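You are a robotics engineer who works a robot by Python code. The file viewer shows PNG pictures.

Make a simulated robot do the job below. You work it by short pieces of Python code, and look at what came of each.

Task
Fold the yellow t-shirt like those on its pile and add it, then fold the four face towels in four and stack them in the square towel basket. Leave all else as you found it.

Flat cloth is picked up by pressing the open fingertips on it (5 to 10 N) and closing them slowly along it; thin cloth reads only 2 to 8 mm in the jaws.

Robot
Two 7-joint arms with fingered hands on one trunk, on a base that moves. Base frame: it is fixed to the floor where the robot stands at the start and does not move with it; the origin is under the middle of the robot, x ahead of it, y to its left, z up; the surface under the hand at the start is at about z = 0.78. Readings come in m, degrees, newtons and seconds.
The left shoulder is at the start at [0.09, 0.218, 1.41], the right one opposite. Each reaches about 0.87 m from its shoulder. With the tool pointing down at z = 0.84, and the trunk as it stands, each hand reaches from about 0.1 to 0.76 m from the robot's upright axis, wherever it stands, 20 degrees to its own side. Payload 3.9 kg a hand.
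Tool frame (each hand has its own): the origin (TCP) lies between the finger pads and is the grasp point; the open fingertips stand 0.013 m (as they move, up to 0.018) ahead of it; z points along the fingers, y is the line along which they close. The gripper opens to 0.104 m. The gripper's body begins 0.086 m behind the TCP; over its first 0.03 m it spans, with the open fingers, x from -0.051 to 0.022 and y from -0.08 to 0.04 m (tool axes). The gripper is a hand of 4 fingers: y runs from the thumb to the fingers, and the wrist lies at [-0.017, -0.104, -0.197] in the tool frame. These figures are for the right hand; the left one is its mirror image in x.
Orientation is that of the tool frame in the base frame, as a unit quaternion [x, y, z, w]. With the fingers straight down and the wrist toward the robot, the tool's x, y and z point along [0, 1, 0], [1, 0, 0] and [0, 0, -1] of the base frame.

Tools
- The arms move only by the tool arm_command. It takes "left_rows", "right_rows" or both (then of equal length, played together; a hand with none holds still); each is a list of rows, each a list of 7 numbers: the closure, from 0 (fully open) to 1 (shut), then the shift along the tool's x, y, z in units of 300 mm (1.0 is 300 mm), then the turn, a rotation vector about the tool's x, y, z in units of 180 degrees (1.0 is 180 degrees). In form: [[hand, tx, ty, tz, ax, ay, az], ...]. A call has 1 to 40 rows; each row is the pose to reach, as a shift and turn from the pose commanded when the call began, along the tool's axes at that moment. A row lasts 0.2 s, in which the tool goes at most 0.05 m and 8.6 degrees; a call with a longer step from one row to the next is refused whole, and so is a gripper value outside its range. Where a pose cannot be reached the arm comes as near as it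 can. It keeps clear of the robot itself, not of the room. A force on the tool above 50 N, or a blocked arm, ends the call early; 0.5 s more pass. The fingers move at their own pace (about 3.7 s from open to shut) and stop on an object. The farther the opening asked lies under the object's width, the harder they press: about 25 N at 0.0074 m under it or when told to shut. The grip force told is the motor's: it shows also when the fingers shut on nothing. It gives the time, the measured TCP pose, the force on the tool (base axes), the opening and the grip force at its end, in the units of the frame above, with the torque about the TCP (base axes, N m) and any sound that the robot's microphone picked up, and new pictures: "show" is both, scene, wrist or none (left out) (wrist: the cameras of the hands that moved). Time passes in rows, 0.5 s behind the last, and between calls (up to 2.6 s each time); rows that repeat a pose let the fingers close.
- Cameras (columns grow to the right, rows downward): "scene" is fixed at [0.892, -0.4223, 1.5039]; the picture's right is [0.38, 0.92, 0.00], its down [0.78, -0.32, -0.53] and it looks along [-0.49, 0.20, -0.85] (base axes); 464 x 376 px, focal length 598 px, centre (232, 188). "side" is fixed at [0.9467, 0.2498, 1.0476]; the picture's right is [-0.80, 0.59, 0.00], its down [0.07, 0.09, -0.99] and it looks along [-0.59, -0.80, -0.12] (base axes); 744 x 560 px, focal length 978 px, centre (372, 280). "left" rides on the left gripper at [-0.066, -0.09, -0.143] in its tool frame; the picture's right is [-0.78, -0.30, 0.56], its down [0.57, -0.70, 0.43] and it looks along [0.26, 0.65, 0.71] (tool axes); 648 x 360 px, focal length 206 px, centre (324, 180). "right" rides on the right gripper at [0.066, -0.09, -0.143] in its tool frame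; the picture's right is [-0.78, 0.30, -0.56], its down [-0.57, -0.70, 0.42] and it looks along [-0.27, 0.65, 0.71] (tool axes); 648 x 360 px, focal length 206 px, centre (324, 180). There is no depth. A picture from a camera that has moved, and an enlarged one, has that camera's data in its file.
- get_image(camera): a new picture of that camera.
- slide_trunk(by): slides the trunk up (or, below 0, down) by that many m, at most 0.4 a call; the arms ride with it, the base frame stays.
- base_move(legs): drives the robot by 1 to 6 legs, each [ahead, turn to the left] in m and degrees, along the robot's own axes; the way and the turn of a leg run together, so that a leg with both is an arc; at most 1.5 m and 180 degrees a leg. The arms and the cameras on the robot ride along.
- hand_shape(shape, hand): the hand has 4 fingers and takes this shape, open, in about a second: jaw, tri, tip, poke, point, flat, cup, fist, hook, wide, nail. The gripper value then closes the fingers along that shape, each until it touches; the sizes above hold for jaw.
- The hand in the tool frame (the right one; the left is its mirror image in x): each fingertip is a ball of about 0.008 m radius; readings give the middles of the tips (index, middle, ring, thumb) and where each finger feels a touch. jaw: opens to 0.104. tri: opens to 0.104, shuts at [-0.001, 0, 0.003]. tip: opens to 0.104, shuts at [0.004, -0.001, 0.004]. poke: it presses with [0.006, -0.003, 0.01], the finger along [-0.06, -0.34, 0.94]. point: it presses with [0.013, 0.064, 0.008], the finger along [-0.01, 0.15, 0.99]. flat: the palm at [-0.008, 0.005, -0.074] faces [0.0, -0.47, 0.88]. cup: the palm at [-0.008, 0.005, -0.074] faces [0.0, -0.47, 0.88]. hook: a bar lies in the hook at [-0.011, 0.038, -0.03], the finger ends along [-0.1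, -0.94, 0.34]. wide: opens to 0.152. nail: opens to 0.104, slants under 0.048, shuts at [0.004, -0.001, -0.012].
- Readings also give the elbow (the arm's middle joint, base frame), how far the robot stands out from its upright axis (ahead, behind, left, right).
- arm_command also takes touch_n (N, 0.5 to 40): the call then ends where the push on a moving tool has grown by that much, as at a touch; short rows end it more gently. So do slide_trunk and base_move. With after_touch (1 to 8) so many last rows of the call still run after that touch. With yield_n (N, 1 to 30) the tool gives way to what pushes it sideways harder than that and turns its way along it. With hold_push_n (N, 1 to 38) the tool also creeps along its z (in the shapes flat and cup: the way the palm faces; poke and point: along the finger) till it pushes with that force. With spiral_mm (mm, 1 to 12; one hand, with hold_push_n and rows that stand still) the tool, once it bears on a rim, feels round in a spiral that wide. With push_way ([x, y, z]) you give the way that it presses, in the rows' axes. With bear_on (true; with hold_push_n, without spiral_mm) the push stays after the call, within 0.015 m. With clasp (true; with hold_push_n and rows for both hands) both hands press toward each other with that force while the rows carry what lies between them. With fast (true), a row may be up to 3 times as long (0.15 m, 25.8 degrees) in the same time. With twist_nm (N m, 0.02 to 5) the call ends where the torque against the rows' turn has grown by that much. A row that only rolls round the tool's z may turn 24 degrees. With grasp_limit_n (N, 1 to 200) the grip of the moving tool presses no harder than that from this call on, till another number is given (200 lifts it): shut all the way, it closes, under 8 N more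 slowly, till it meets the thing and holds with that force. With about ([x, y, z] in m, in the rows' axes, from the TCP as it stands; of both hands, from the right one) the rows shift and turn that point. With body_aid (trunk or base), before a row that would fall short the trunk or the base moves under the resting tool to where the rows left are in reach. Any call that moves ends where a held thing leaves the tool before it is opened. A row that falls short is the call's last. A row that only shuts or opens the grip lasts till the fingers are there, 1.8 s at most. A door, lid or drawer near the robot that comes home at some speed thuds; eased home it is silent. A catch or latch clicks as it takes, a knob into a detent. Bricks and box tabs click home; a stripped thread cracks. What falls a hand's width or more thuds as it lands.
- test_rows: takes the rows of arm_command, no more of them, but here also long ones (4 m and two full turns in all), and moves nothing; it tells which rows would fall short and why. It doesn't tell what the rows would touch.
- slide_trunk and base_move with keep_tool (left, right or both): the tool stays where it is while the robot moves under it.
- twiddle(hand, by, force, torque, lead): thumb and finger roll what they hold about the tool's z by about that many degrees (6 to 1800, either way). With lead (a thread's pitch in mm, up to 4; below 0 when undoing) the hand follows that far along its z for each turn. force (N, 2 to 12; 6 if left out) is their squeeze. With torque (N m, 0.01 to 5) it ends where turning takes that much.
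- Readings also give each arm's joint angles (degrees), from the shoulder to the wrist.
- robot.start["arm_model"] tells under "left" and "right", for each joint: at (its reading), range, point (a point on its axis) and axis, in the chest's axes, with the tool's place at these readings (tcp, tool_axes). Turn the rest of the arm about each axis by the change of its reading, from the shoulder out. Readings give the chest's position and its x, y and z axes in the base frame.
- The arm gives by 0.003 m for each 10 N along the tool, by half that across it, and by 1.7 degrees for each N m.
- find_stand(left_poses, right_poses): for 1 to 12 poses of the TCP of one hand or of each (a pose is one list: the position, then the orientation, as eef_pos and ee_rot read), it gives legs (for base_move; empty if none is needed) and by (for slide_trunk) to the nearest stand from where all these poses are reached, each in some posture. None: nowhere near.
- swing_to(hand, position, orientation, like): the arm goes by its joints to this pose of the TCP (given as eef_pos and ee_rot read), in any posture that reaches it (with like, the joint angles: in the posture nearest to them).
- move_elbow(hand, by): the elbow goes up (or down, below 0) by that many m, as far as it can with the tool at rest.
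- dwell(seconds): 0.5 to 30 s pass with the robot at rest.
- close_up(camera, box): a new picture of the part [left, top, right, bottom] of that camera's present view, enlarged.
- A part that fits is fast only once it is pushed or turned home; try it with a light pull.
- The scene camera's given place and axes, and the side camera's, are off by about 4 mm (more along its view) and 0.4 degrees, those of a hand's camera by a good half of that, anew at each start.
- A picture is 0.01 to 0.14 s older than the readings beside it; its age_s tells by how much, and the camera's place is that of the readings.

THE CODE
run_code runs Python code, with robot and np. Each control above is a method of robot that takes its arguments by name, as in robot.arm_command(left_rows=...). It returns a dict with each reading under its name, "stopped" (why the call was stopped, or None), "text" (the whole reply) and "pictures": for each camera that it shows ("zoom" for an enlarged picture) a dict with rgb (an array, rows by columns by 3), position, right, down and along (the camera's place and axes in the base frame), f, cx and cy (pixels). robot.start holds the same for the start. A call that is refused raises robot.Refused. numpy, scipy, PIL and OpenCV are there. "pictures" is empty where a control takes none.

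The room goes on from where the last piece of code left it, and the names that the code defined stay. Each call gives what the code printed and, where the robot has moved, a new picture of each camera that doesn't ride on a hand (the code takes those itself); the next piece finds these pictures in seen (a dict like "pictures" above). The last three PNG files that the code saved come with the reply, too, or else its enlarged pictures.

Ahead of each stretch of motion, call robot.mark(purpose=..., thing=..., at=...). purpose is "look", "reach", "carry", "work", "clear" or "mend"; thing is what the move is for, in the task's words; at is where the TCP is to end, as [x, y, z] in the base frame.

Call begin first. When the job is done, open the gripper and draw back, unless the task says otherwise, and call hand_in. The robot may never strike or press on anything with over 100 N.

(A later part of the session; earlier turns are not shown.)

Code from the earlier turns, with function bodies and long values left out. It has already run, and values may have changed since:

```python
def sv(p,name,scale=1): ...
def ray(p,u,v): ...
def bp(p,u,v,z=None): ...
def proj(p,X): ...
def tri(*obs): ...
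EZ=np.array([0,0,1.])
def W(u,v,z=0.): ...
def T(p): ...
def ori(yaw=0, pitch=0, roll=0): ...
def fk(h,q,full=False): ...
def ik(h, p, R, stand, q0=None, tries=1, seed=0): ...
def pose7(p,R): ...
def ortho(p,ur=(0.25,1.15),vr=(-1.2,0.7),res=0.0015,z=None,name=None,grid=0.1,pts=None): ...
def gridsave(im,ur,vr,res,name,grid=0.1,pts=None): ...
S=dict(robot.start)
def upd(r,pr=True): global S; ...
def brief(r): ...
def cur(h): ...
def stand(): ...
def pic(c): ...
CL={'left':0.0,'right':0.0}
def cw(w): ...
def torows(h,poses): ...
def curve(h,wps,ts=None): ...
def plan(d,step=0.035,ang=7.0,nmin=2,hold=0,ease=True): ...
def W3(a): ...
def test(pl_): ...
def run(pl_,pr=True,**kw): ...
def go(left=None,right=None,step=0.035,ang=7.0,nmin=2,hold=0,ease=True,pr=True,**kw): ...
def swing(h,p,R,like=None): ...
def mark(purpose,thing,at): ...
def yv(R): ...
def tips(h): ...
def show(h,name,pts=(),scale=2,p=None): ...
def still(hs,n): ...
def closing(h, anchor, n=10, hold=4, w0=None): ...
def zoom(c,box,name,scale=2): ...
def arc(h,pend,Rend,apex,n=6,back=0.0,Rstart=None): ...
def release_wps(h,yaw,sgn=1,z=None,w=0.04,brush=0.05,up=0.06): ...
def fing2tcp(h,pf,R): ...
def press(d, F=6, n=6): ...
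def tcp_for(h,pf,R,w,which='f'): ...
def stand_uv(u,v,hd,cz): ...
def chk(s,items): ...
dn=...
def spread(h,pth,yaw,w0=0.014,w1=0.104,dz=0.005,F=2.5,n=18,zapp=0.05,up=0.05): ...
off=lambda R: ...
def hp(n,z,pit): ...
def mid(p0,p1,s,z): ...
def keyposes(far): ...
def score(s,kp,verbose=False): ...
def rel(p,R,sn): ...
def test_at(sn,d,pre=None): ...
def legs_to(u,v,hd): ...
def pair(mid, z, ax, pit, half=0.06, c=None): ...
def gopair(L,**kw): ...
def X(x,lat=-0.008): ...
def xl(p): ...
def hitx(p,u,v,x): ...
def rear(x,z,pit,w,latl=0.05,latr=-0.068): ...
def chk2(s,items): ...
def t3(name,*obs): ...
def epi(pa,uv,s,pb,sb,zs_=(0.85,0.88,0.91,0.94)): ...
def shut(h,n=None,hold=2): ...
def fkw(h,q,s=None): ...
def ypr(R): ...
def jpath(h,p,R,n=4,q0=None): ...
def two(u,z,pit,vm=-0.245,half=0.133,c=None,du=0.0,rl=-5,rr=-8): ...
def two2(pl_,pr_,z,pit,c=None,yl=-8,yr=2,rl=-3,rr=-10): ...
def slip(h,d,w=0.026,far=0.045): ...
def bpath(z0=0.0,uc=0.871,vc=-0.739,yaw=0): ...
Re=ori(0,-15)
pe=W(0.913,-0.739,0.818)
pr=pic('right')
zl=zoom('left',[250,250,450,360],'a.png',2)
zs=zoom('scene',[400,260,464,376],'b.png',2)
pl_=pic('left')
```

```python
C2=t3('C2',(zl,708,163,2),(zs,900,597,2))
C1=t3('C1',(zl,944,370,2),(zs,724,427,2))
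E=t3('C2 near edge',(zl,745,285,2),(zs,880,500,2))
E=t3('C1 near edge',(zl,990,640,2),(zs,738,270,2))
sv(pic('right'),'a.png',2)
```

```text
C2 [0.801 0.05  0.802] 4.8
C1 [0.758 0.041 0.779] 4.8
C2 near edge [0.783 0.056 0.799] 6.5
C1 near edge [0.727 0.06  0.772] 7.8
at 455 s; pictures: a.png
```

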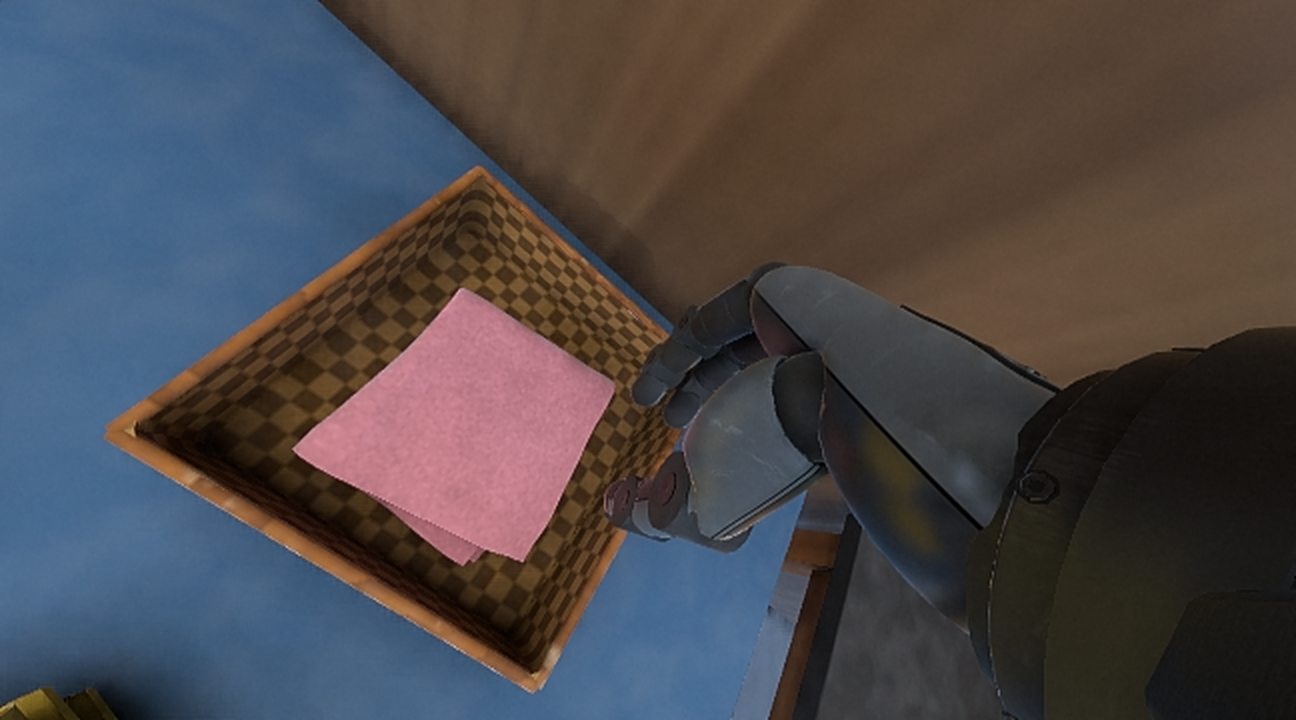

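```python
RL=ori(-56,-33);y=yv(RL);w0=0.042
g=W(0.801,0.052,0.808)-y*0.022
mark('reach','white face towel',g)
pl=plan({'left':[(g+y*0.03+0.045*EZ,ori(-48,-27),cw(w0)),(g+y*0.022+0.008*EZ,RL,cw(w0))],
         'right':[(W(0.79,-0.60,0.99),ori(12,0,25),cw(0.04)),(W(0.74,-0.47,0.97),ori(10,0,55),cw(0.045))]},step=0.035)
t=test(pl);print(len(pl['left']),t[:300])
if t.startswith('every'):
    run(pl)
    zl=zoom('left',[230,120,470,330],'a.png',1.7)
    zr=zoom('right',[100,100,300,260],'b.png',1.7)
    zs=zoom('scene',[380,260,464,376],'c.png',1.5)
```

```text
12 every row is in reach
left fingertips at the last pose, as now bent (base frame): [[0.797, -0.11, 0.799], [0.816, -0.102, 0.799], [0.835, -0.095, 0.802], [0.788, -0.068, 0.828]]
right fingertips at the last pose, as now bent (base frame): [[0.671, -0.582, 0.975], [0.671, -0.594, 0.959], [0.671, -0.6
t=458.1 stop=None
 l uvz=[0.8013 0.051  0.8159] F=[-0.5  0.2  0.1] w=0.0400 g=0.0 q=[ 46  57 -60  81  75 -70 -26]
 r uvz=[ 0.7386 -0.4705  0.9702] F=[-0.7  0.6  0.5] w=0.0421 g=0.0 q=[ 40  91 -60 116 153 -19 -11]
at 458 s; pictures: scene, side, a.png, b.png, c.png
```

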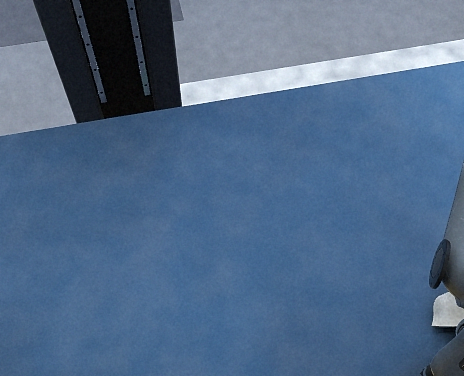

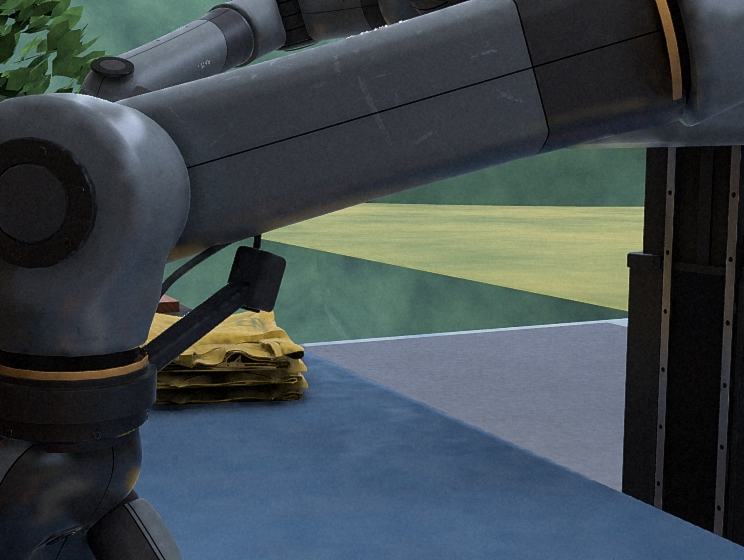

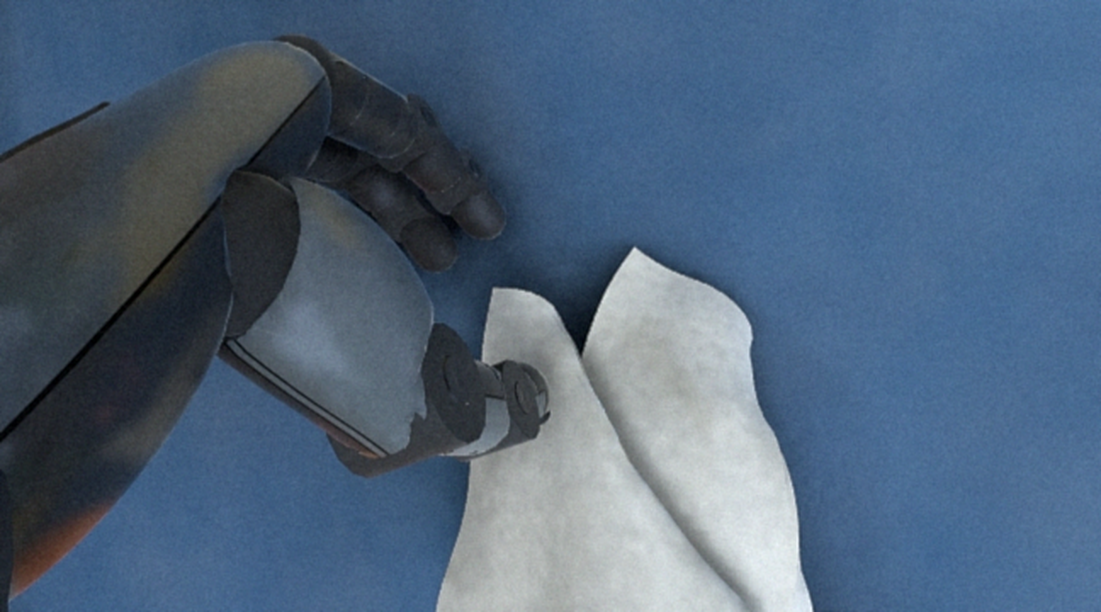

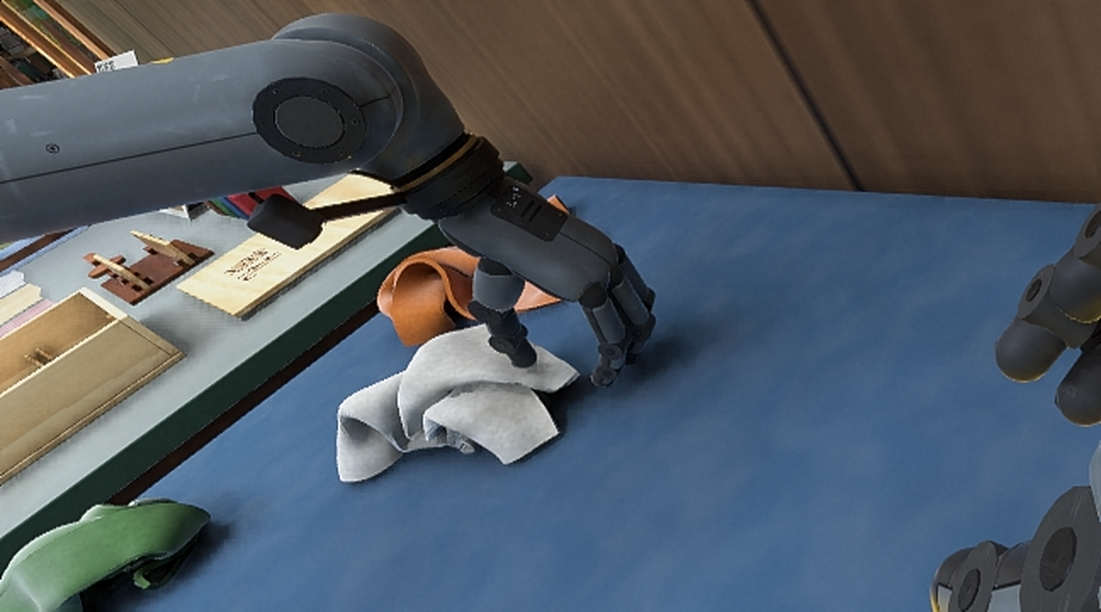

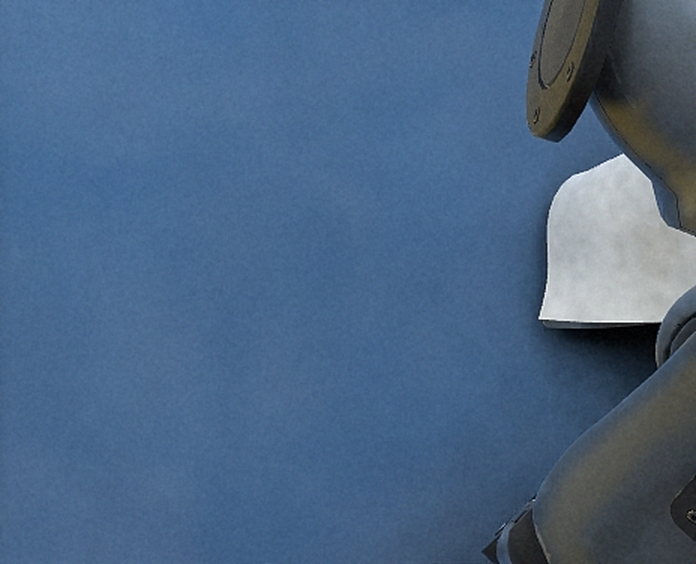

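```python
C2b=t3('C2',(zl,493,288,1.7),(zr,579,375,1.7))
Ti=t3('index tip',(zl,482,215,1.7),(zr,603,376,1.7))
print(np.round([T(t) for t in tips('left')],3))
print(np.round(proj(zl,C2)[0]*1.7))
```

```text
C2 [0.81  0.053 0.793] 8.9
index tip [0.814 0.029 0.791] 10.3
[[0.805 0.029 0.797]
 [0.822 0.04  0.797]
 [0.84  0.05  0.8  ]
 [0.787 0.073 0.829]]
[493. 283.]
at 458 s; pictures: none, as the robot has not moved
```

```python
p,R=cur('left')
g=p-y*0.022-0.0085*EZ+W(-0.002,0,0)
go(left=[(p-0.0075*EZ-y*0.002,R,None),(g,R,None)],step=0.009)
shut('left')
zl=zoom('left',[230,120,470,330],'a.png',1.7)
zr=zoom('right',[150,150,250,230],'b.png',1.7)
```

```text
t=460.2 stop=None
 l uvz=[0.7876 0.0686 0.8075] F=[-0.3  0.1 -0.1] w=0.0400 g=0.1 q=[ 43  60 -60  82  75 -69 -27]
 r uvz=[ 0.7383 -0.4704  0.97  ] F=[-0.6  0.5  0.4] w=0.0421 g=0.0 q=[ 40  91 -60 116 153 -19 -11]
t=464.1 stop=None
 l uvz=[0.7874 0.0688 0.8075] F=[-0.3 -0.1 -0.1] w=0.0000 g=25.3 q=[ 43  60 -60  82  75 -69 -27]
 r uvz=[ 0.7382 -0.4705  0.97  ] F=[-0.6  0.5  0.4] w=0.0421 g=0.1 q=[ 40  91 -60 116 153 -19 -11]
at 465 s; pictures: scene, side, a.png, b.png
```

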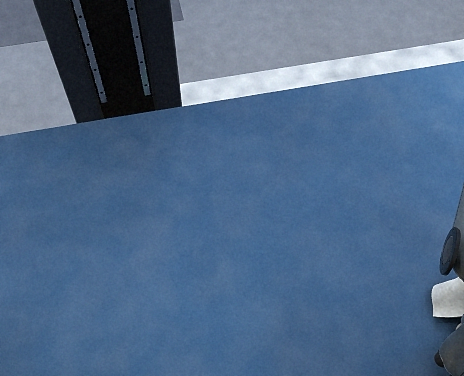

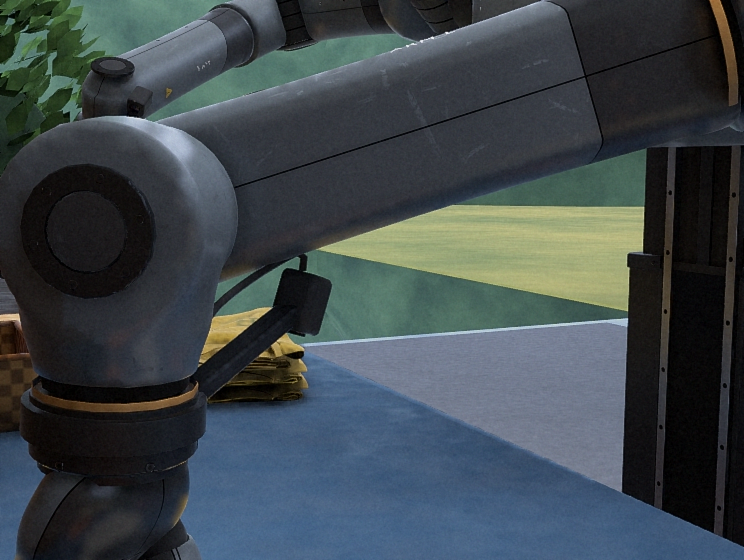

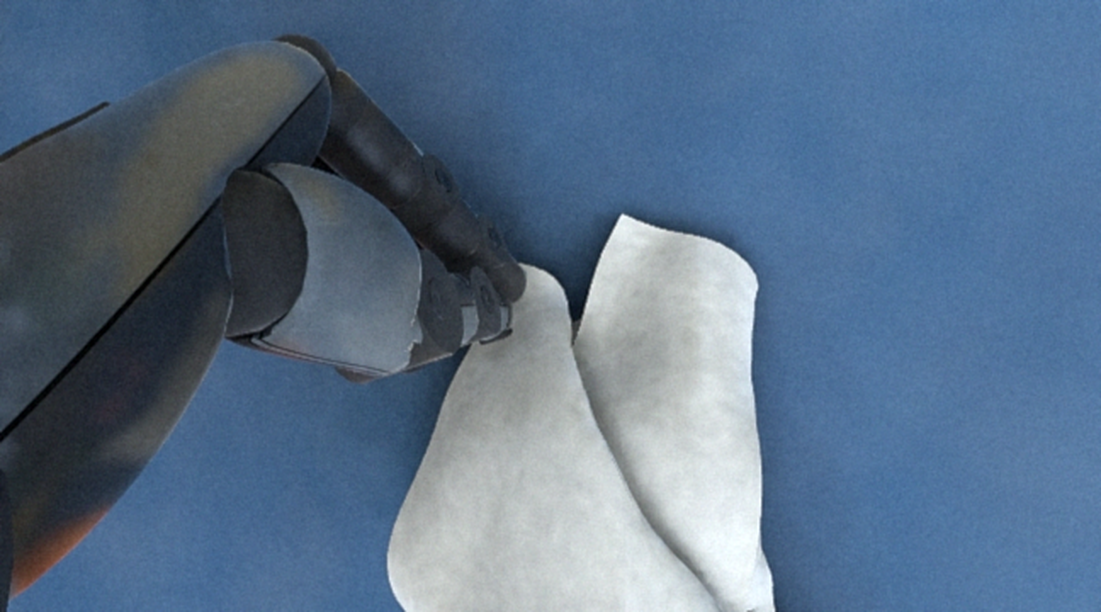

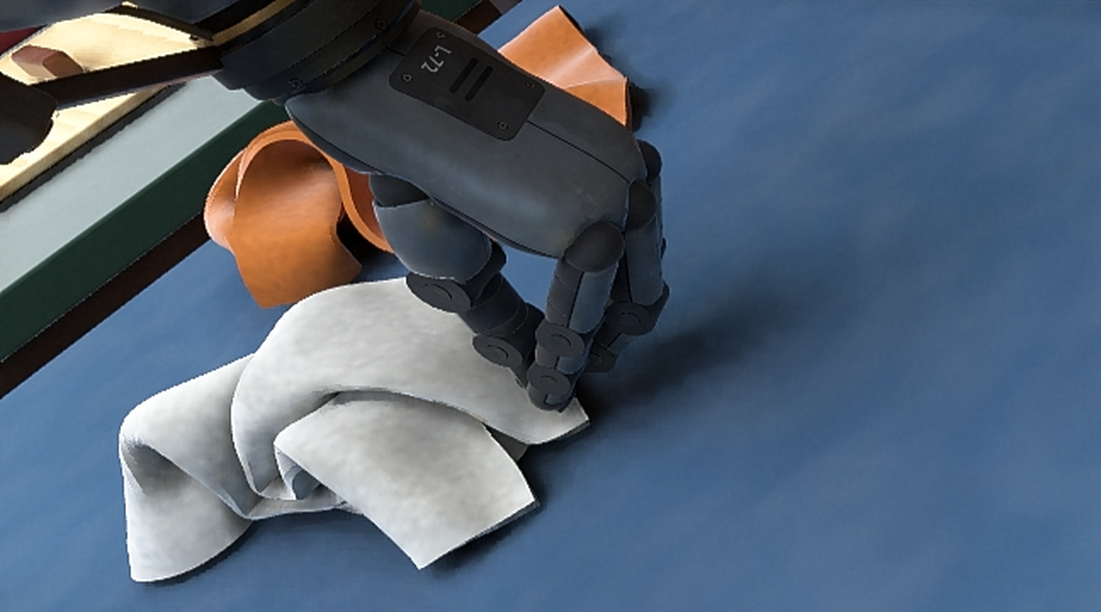

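```python
pl_=pic('left');sv(pl_,'a.png',2)
ortho(pl_,(0.6,0.9),(0.0,0.32),0.0005,0.79,'b.png',0.02)
zl2=zoom('left',[300,170,400,250],'c.png',1.7)
print(np.round(T(bp(zr,590/1.7,422/1.7,0.786)),3),np.round(T(bp(zr,537/1.7,502/1.7,0.786)),3),np.round(T(bp(zr,133/1.7,580/1.7,0.786)),3),np.round(T(bp(zl,622/1.7,213/1.7,0.786)),3))
```

```text
[0.794 0.046 0.786] [0.759 0.031 0.786] [0.673 0.215 0.786] [0.748 0.046 0.786]
at 468 s; pictures: a.png, b.png, c.png
```

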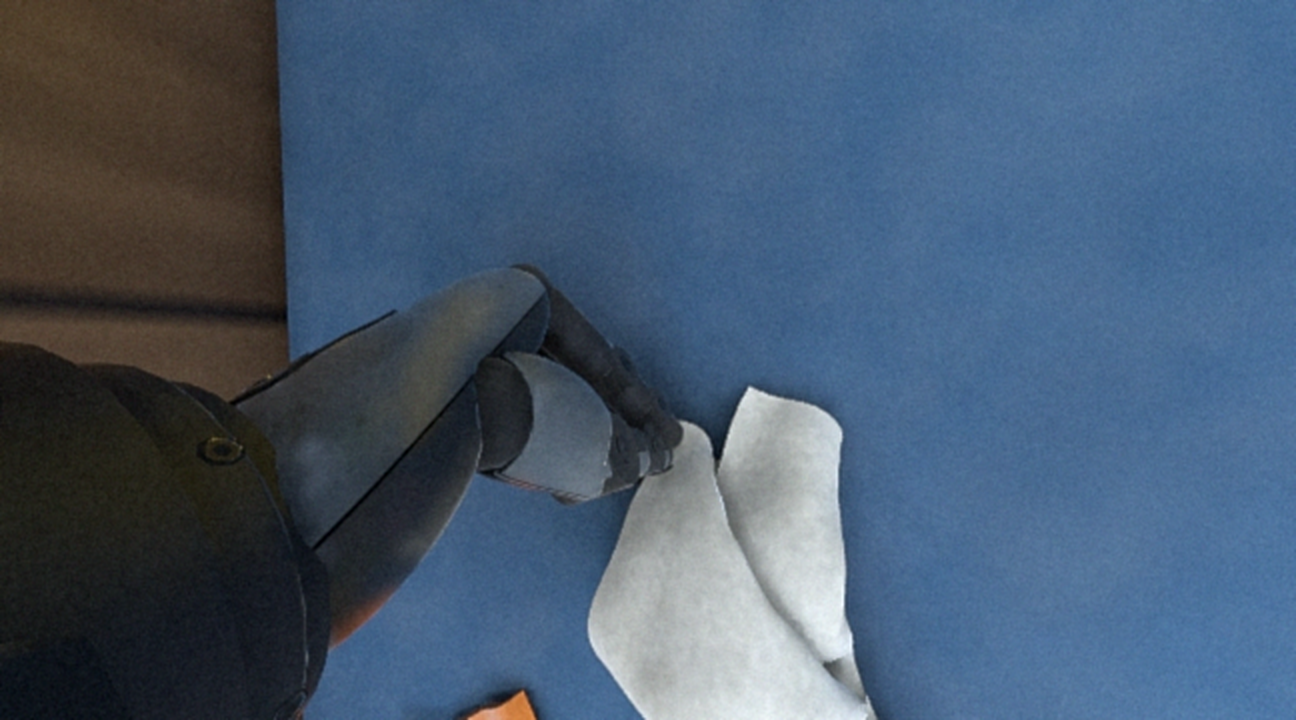

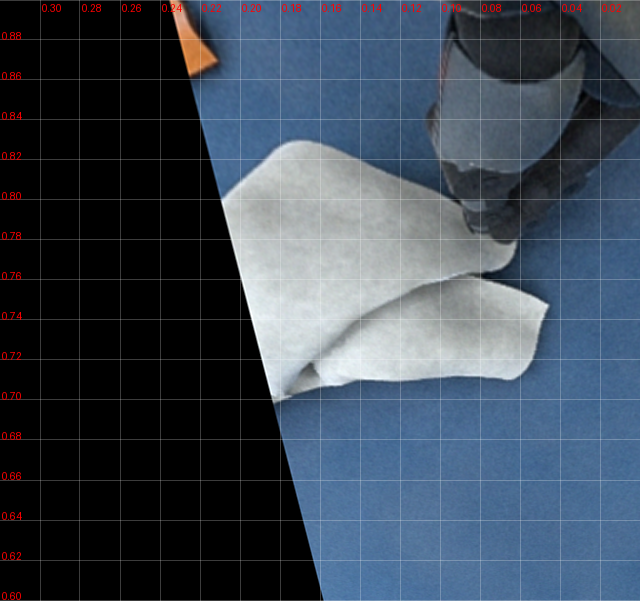

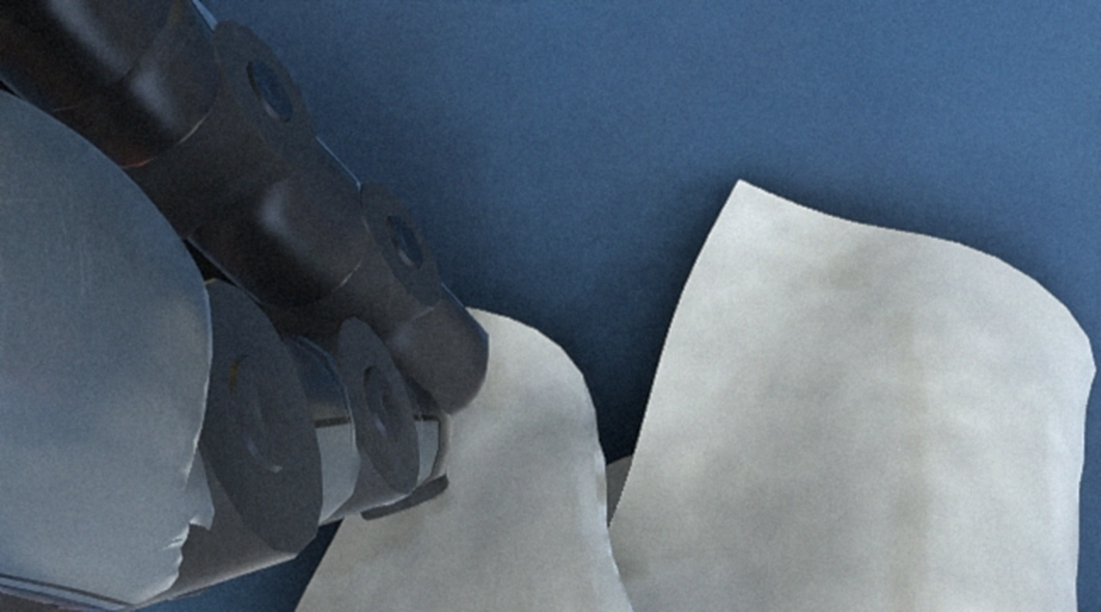

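```python
R=ori(-65,0,4);w0=0.03;y=yv(R)
p=tcp_for('left',W(0.748,0.046,0.793)-y*0.011,R,w0,'f');print(T(p))
mark('mend','white face towel',p)
pl=plan({'left':[(W(0.77,0.068,0.838),ori(-60,-17,2),cw(0.016)),(p+0.035*EZ,R,cw(w0)),(p+0.004*EZ,R,cw(w0))]},step=0.016)
t=test(pl);print(len(pl['left']),t[:100])
if t.startswith('every'):
    run(pl)
    run(still(['left'],6),hold_push_n=7)
    if S['left_force'][2]<4.5: run(still(['left'],4),hold_push_n=7)
    zoom('left',[250,130,450,310],'a.png',1.5)
    run({'left':closing('left',-0.8,10,3)},hold_push_n=7)
    zoom('left',[250,130,450,310],'b.png',1.5)
    zr=zoom('right',[150,150,250,230],'c.png',1.7)
```

```text
[0.73344132 0.07672602 0.79599269]
8 every row is in reach
left fingertips at the last pose, as now bent (base frame): [[0.73, -0.057, 0.
t=469.6 stop=None
 l uvz=[0.7332 0.0771 0.8021] F=[-0.4  0.2  5. ] w=0.0295 g=0.0 q=[ 17  77 -41  96 108 -43 -66]
 r uvz=[ 0.7375 -0.4711  0.9701] F=[-0.8  0.5  0.5] w=0.0421 g=0.1 q=[ 40  91 -60 116 153 -19 -11]
t=471.1 stop=None
 l uvz=[0.7341 0.0771 0.802 ] F=[-0.3  0.   6.4] w=0.0295 g=0.1 q=[ 17  76 -41  96 108 -43 -66]
 r uvz=[ 0.7377 -0.471   0.9699] F=[-0.6  0.5  0.3] w=0.0421 g=0.1 q=[ 40  91 -60 116 153 -19 -11]
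t=474.3 stop=None
 l uvz=[0.7302 0.0849 0.7975] F=[ 0.2 -1.9  7.3] w=0.0072 g=25.3 q=[ 16  76 -40  94 110 -43 -69]
 r uvz=[ 0.7376 -0.4708  0.9699] F=[-0.7  0.6  0.5] w=0.0421 g=0.0 q=[ 40  91 -60 116 153 -19 -11]
  off left [ 0.0005 -0.0017 -0.0045] 0.5
at 474 s; pictures: scene, side, a.png, b.png, c.png
```

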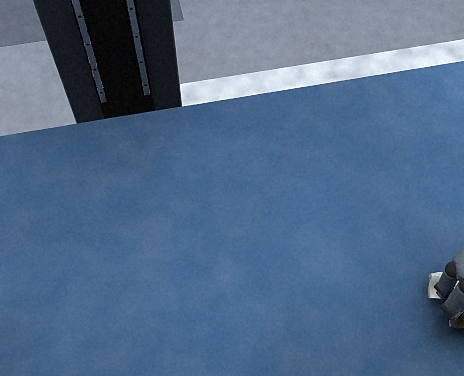

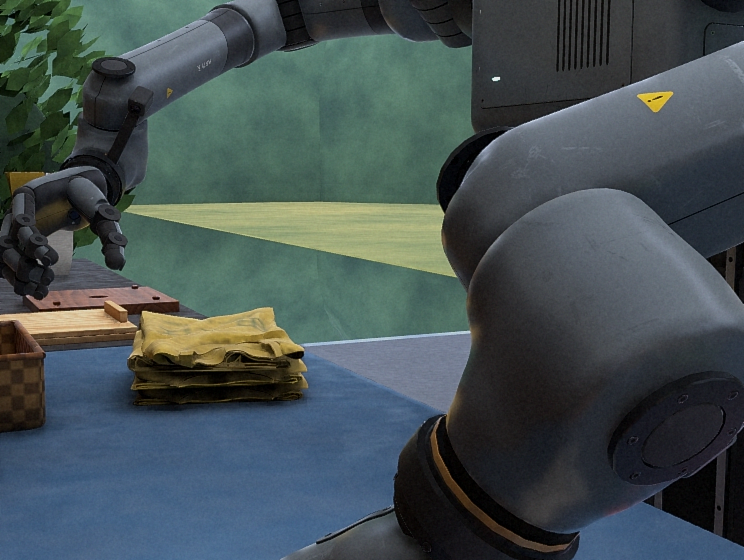

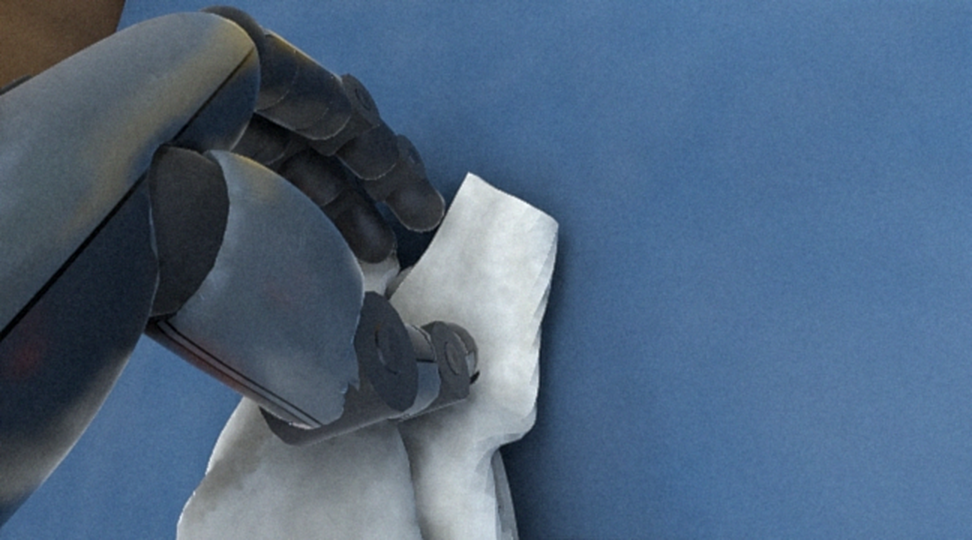

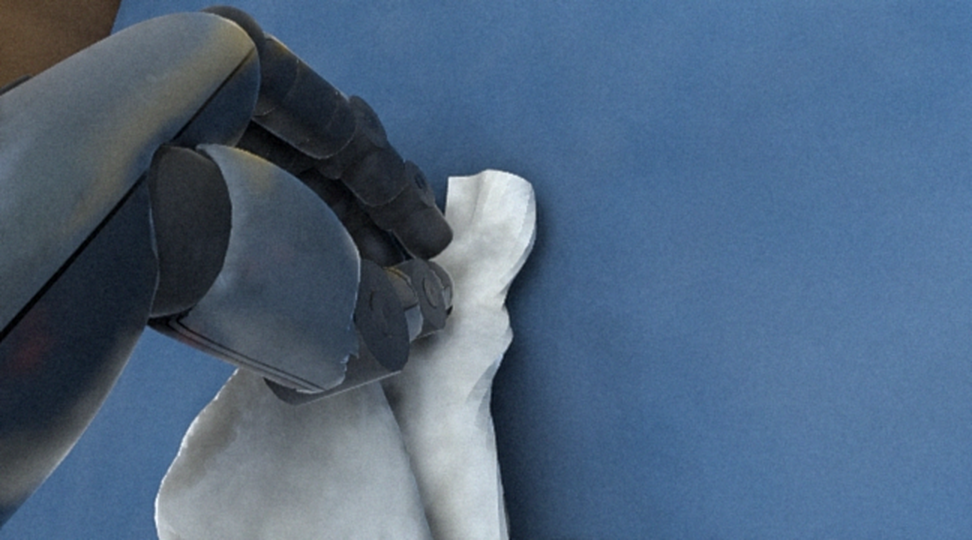

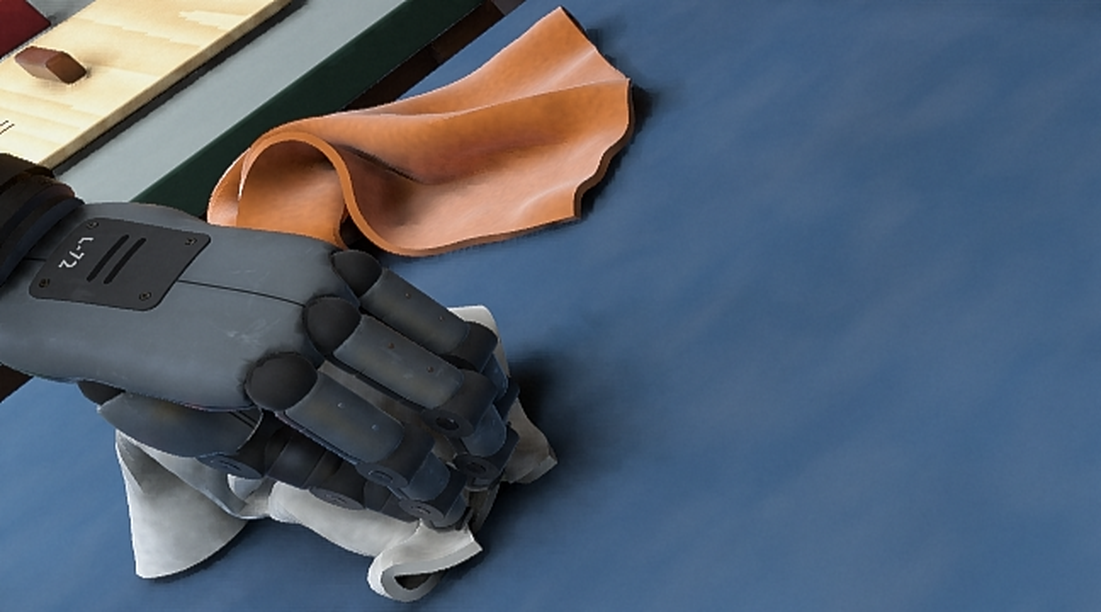

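```python
mark('carry','white face towel',W(0.66,-0.16,1.19))
pl=plan({'left':[(W(0.735,0.08,0.88),ori(-62,0),None),(W(0.78,-0.02,1.03),ori(-30,12,-8),None),(W(0.82,-0.15,1.15),ori(0,25,-10),None)]},step=0.033)
t=test(pl);print(len(pl['left']),t[:300])
if t.startswith('every'):
    run(pl)
    upd(robot.slide_trunk(by=0.04));upd(robot.base_move(legs=[[-0.16,0]]))
    print(np.round(T(np.array(S['chest position'])),3),S['robot x, y, heading'])
    zs=zoom('scene',[100,0,400,330],'a.png',2.0)
    zd=zoom('side',[100,0,500,560],'b.png',1.5)
    pr=pic('right');sv(pr,'c.png',2)
```

```text
15 every row is in reach
left fingertips at the last pose, as now bent (base frame): [[0.791, -0.298, 1.148], [0.8, -0.281, 1.146], [0.798, -0.261, 1.144], [0.777, -0.289, 1.144]]
t=475.5 stop=stopped in row 5 (left hand): the held thing left the tool; the commanded pose is now the measured one
 l uvz=[0.7382 0.0743 0.904 ] F=[-0.5  0.2 -0.1] w=0.0000 g=8.4 q=[ 17  88 -33 104 117 -46 -53]
 r uvz=[ 0.7378 -0.4699  0.9699] F=[-0.8  0.6  0.5] w=0.0421 g=0.0 q=[ 40  91 -60 116 153 -19 -11]
  off left [-0.0818  0.2243 -0.246 ] 59.5
t=476.6 stop=None
 l uvz=[0.7389 0.0745 0.9436] F=[-0.4 -0.1 -0.2] w=0.0000 g=3.1 q=[ 17  88 -33 104 117 -46 -53]
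 r uvz=[ 0.7387 -0.4699  1.0095] F=[-0.8  0.5  0.3] w=0.0421 g=0.1 q=[ 40  91 -60 116 153 -19 -11]
t=478.5 stop=None
 l uvz=[0.5796 0.0741 0.9447] F=[-0.1  0.3  0.2] w=0.0000 g=3.0 q=[ 17  88 -33 104 117 -46 -53]
 r uvz=[ 0.5799 -0.4696  1.011 ] F=[-0.8  0.3  0.8] w=0.0421 g=0.1 q=[ 40  91 -60 116 153 -19 -11]
[ 0.079 -0.294  1.278] [0.0249, -0.3067, -10.0]
at 478 s; pictures: scene, side, a.png, b.png, c.png
```

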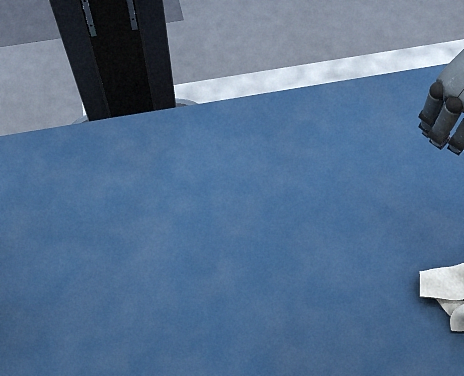

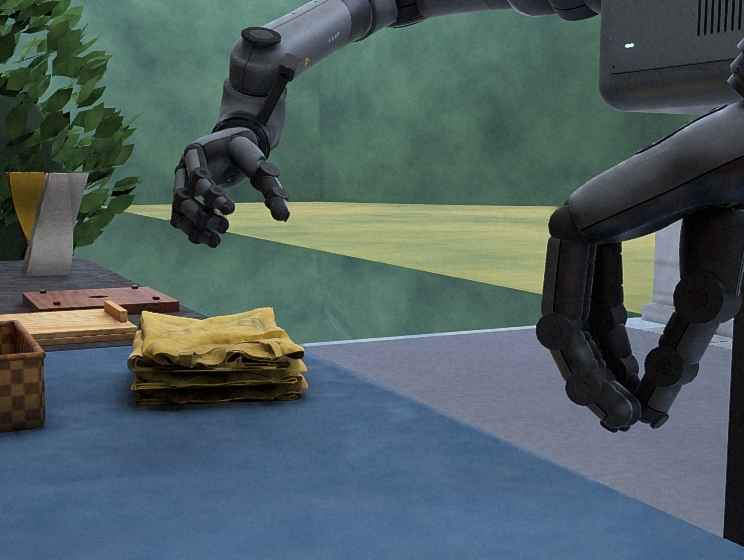

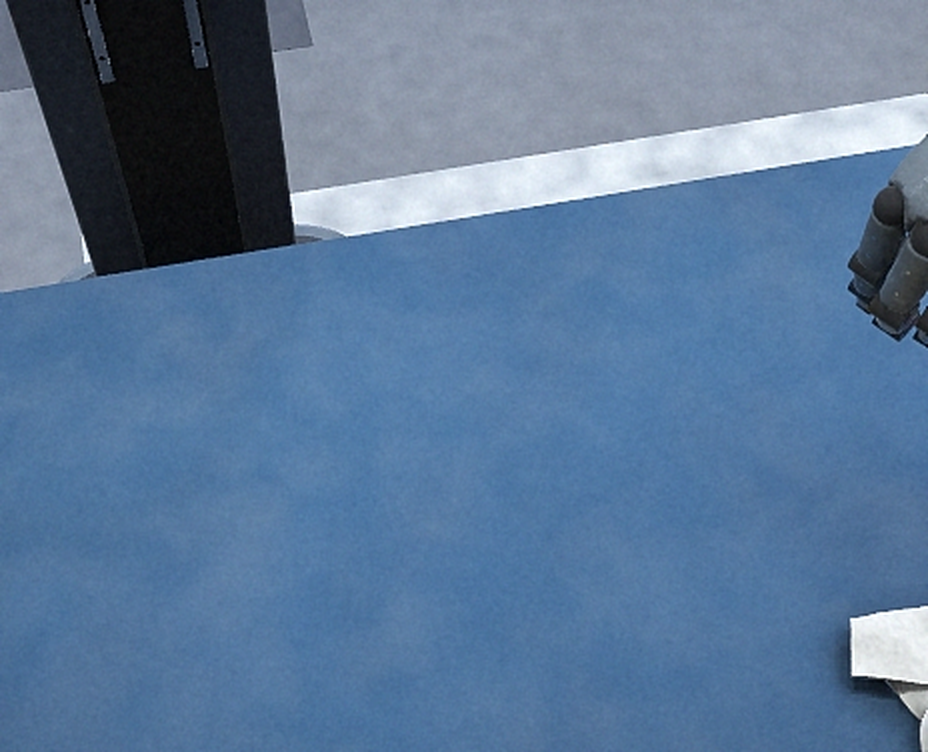

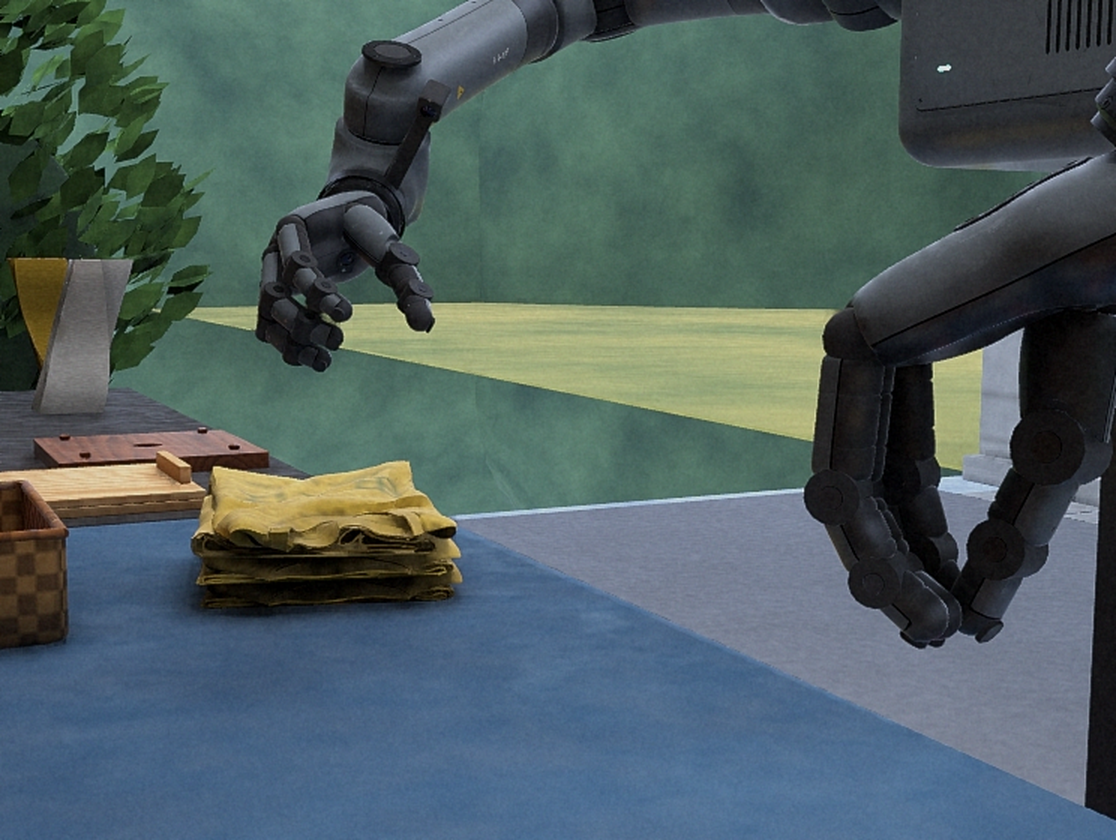

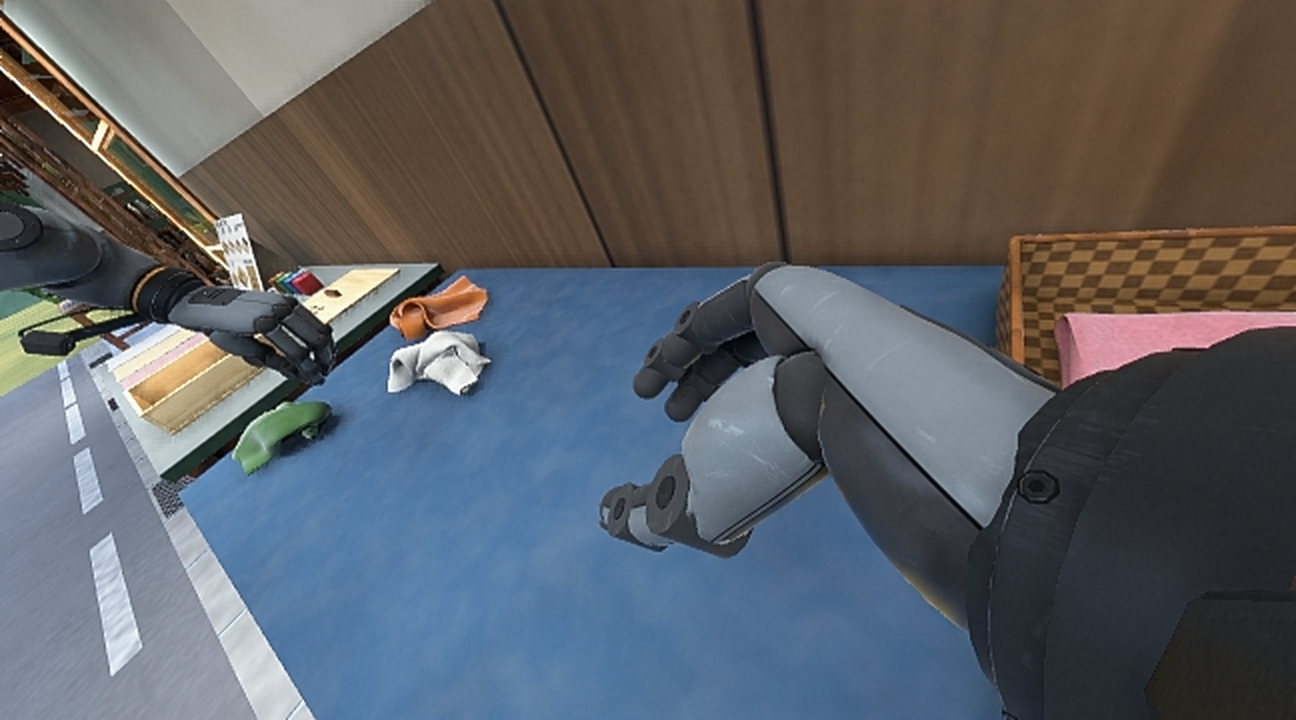

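```python
CL['left']=1.0
pl_=pic('left');sv(pl_,'a.png',2)
zr=zoom('right',[185,155,255,210],'b.png',1.7)
zs=zoom('scene',[394,250,464,350],'c.png',1.5)
```

```text
at 478 s; pictures: a.png, b.png, c.png
```

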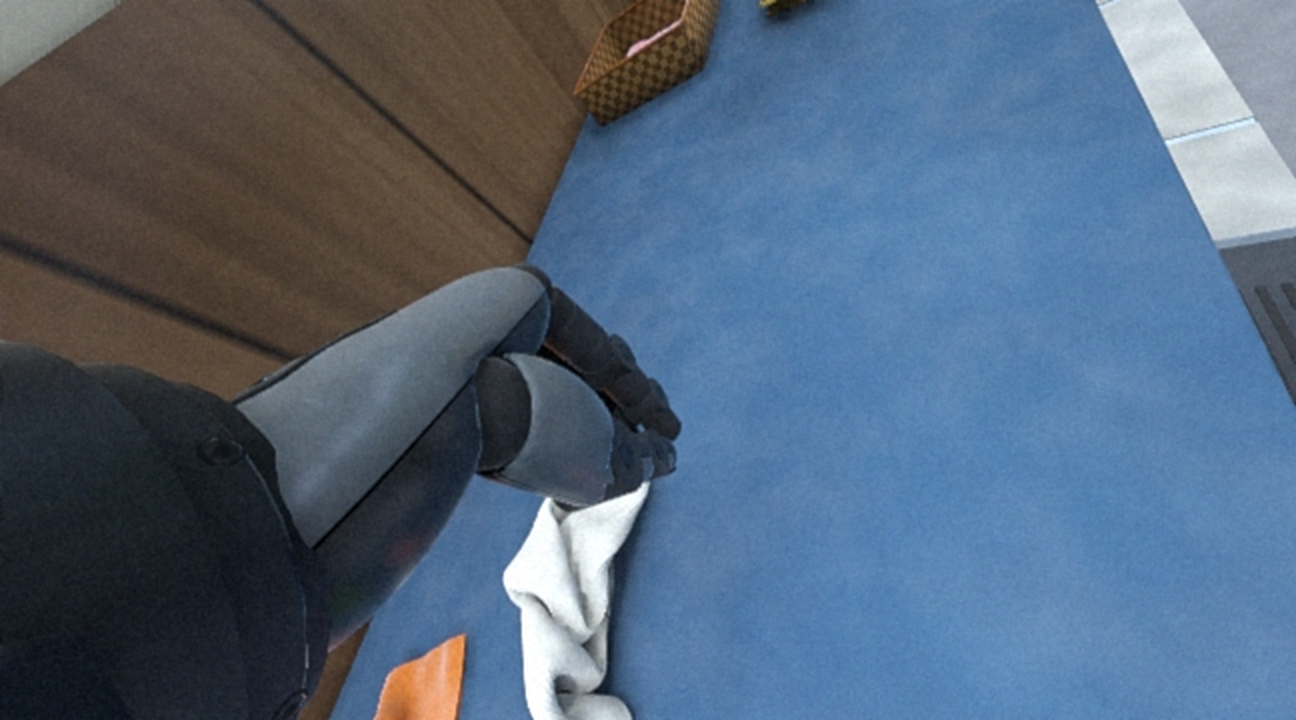

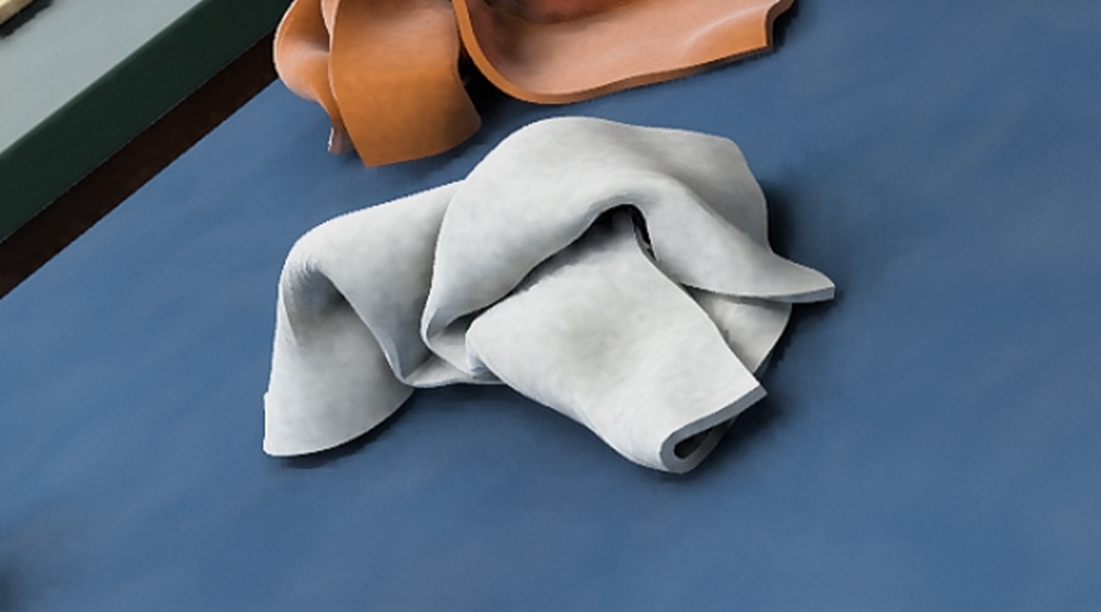

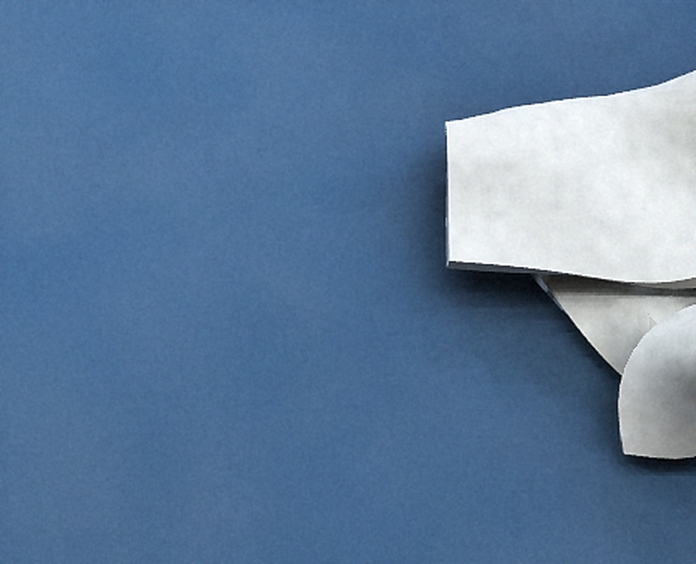

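```python
for px in [(448,263),(446,122),(540,275),(625,453)]: print(np.round(T(bp(zs,px[0]/1.5,px[1]/1.5,0.793)),3))
R=ori(-5,0);w0=0.05
p=W(0.703,0.062,0.80)
mark('mend','white face towel',p)
pl=plan({'left':[(W(0.67,0.066,0.88),ori(-15,0),cw(0.04)),(p+0.025*EZ,R,cw(w0))]},step=0.025,nmin=11)
t=test(pl);print(len(pl['left']),t[:200])
if t.startswith('every'):
    run(pl)
    show('left','a.png',dn('left',0.787))
    zr=zoom('right',[185,150,265,210],'b.png',1.7)
```

```text
[0.723 0.033 0.793]
[0.69  0.045 0.793]
[0.73  0.052 0.793]
[0.772 0.054 0.793]
11 every row is in reach
left fingertips at the last pose, as now bent (base frame): [[0.709, -0.069, 0.82], [0.712, -0.051, 0.82], [0.716, -0.033, 0.824], [0.7, -0.06, 0.821]]
t=481.2 stop=None
 l uvz=[0.7043 0.062  0.8236] F=[-0.5  0.2 -0.2] w=0.0493 g=0.1 q=[ 25  58 -48  84  42 -36  34]
 r uvz=[ 0.5814 -0.4698  1.01  ] F=[-0.5  0.7  0.4] w=0.0421 g=0.0 q=[ 40  91 -60 116 153 -19 -11]
at 481 s; pictures: scene, side, a.png, b.png
```

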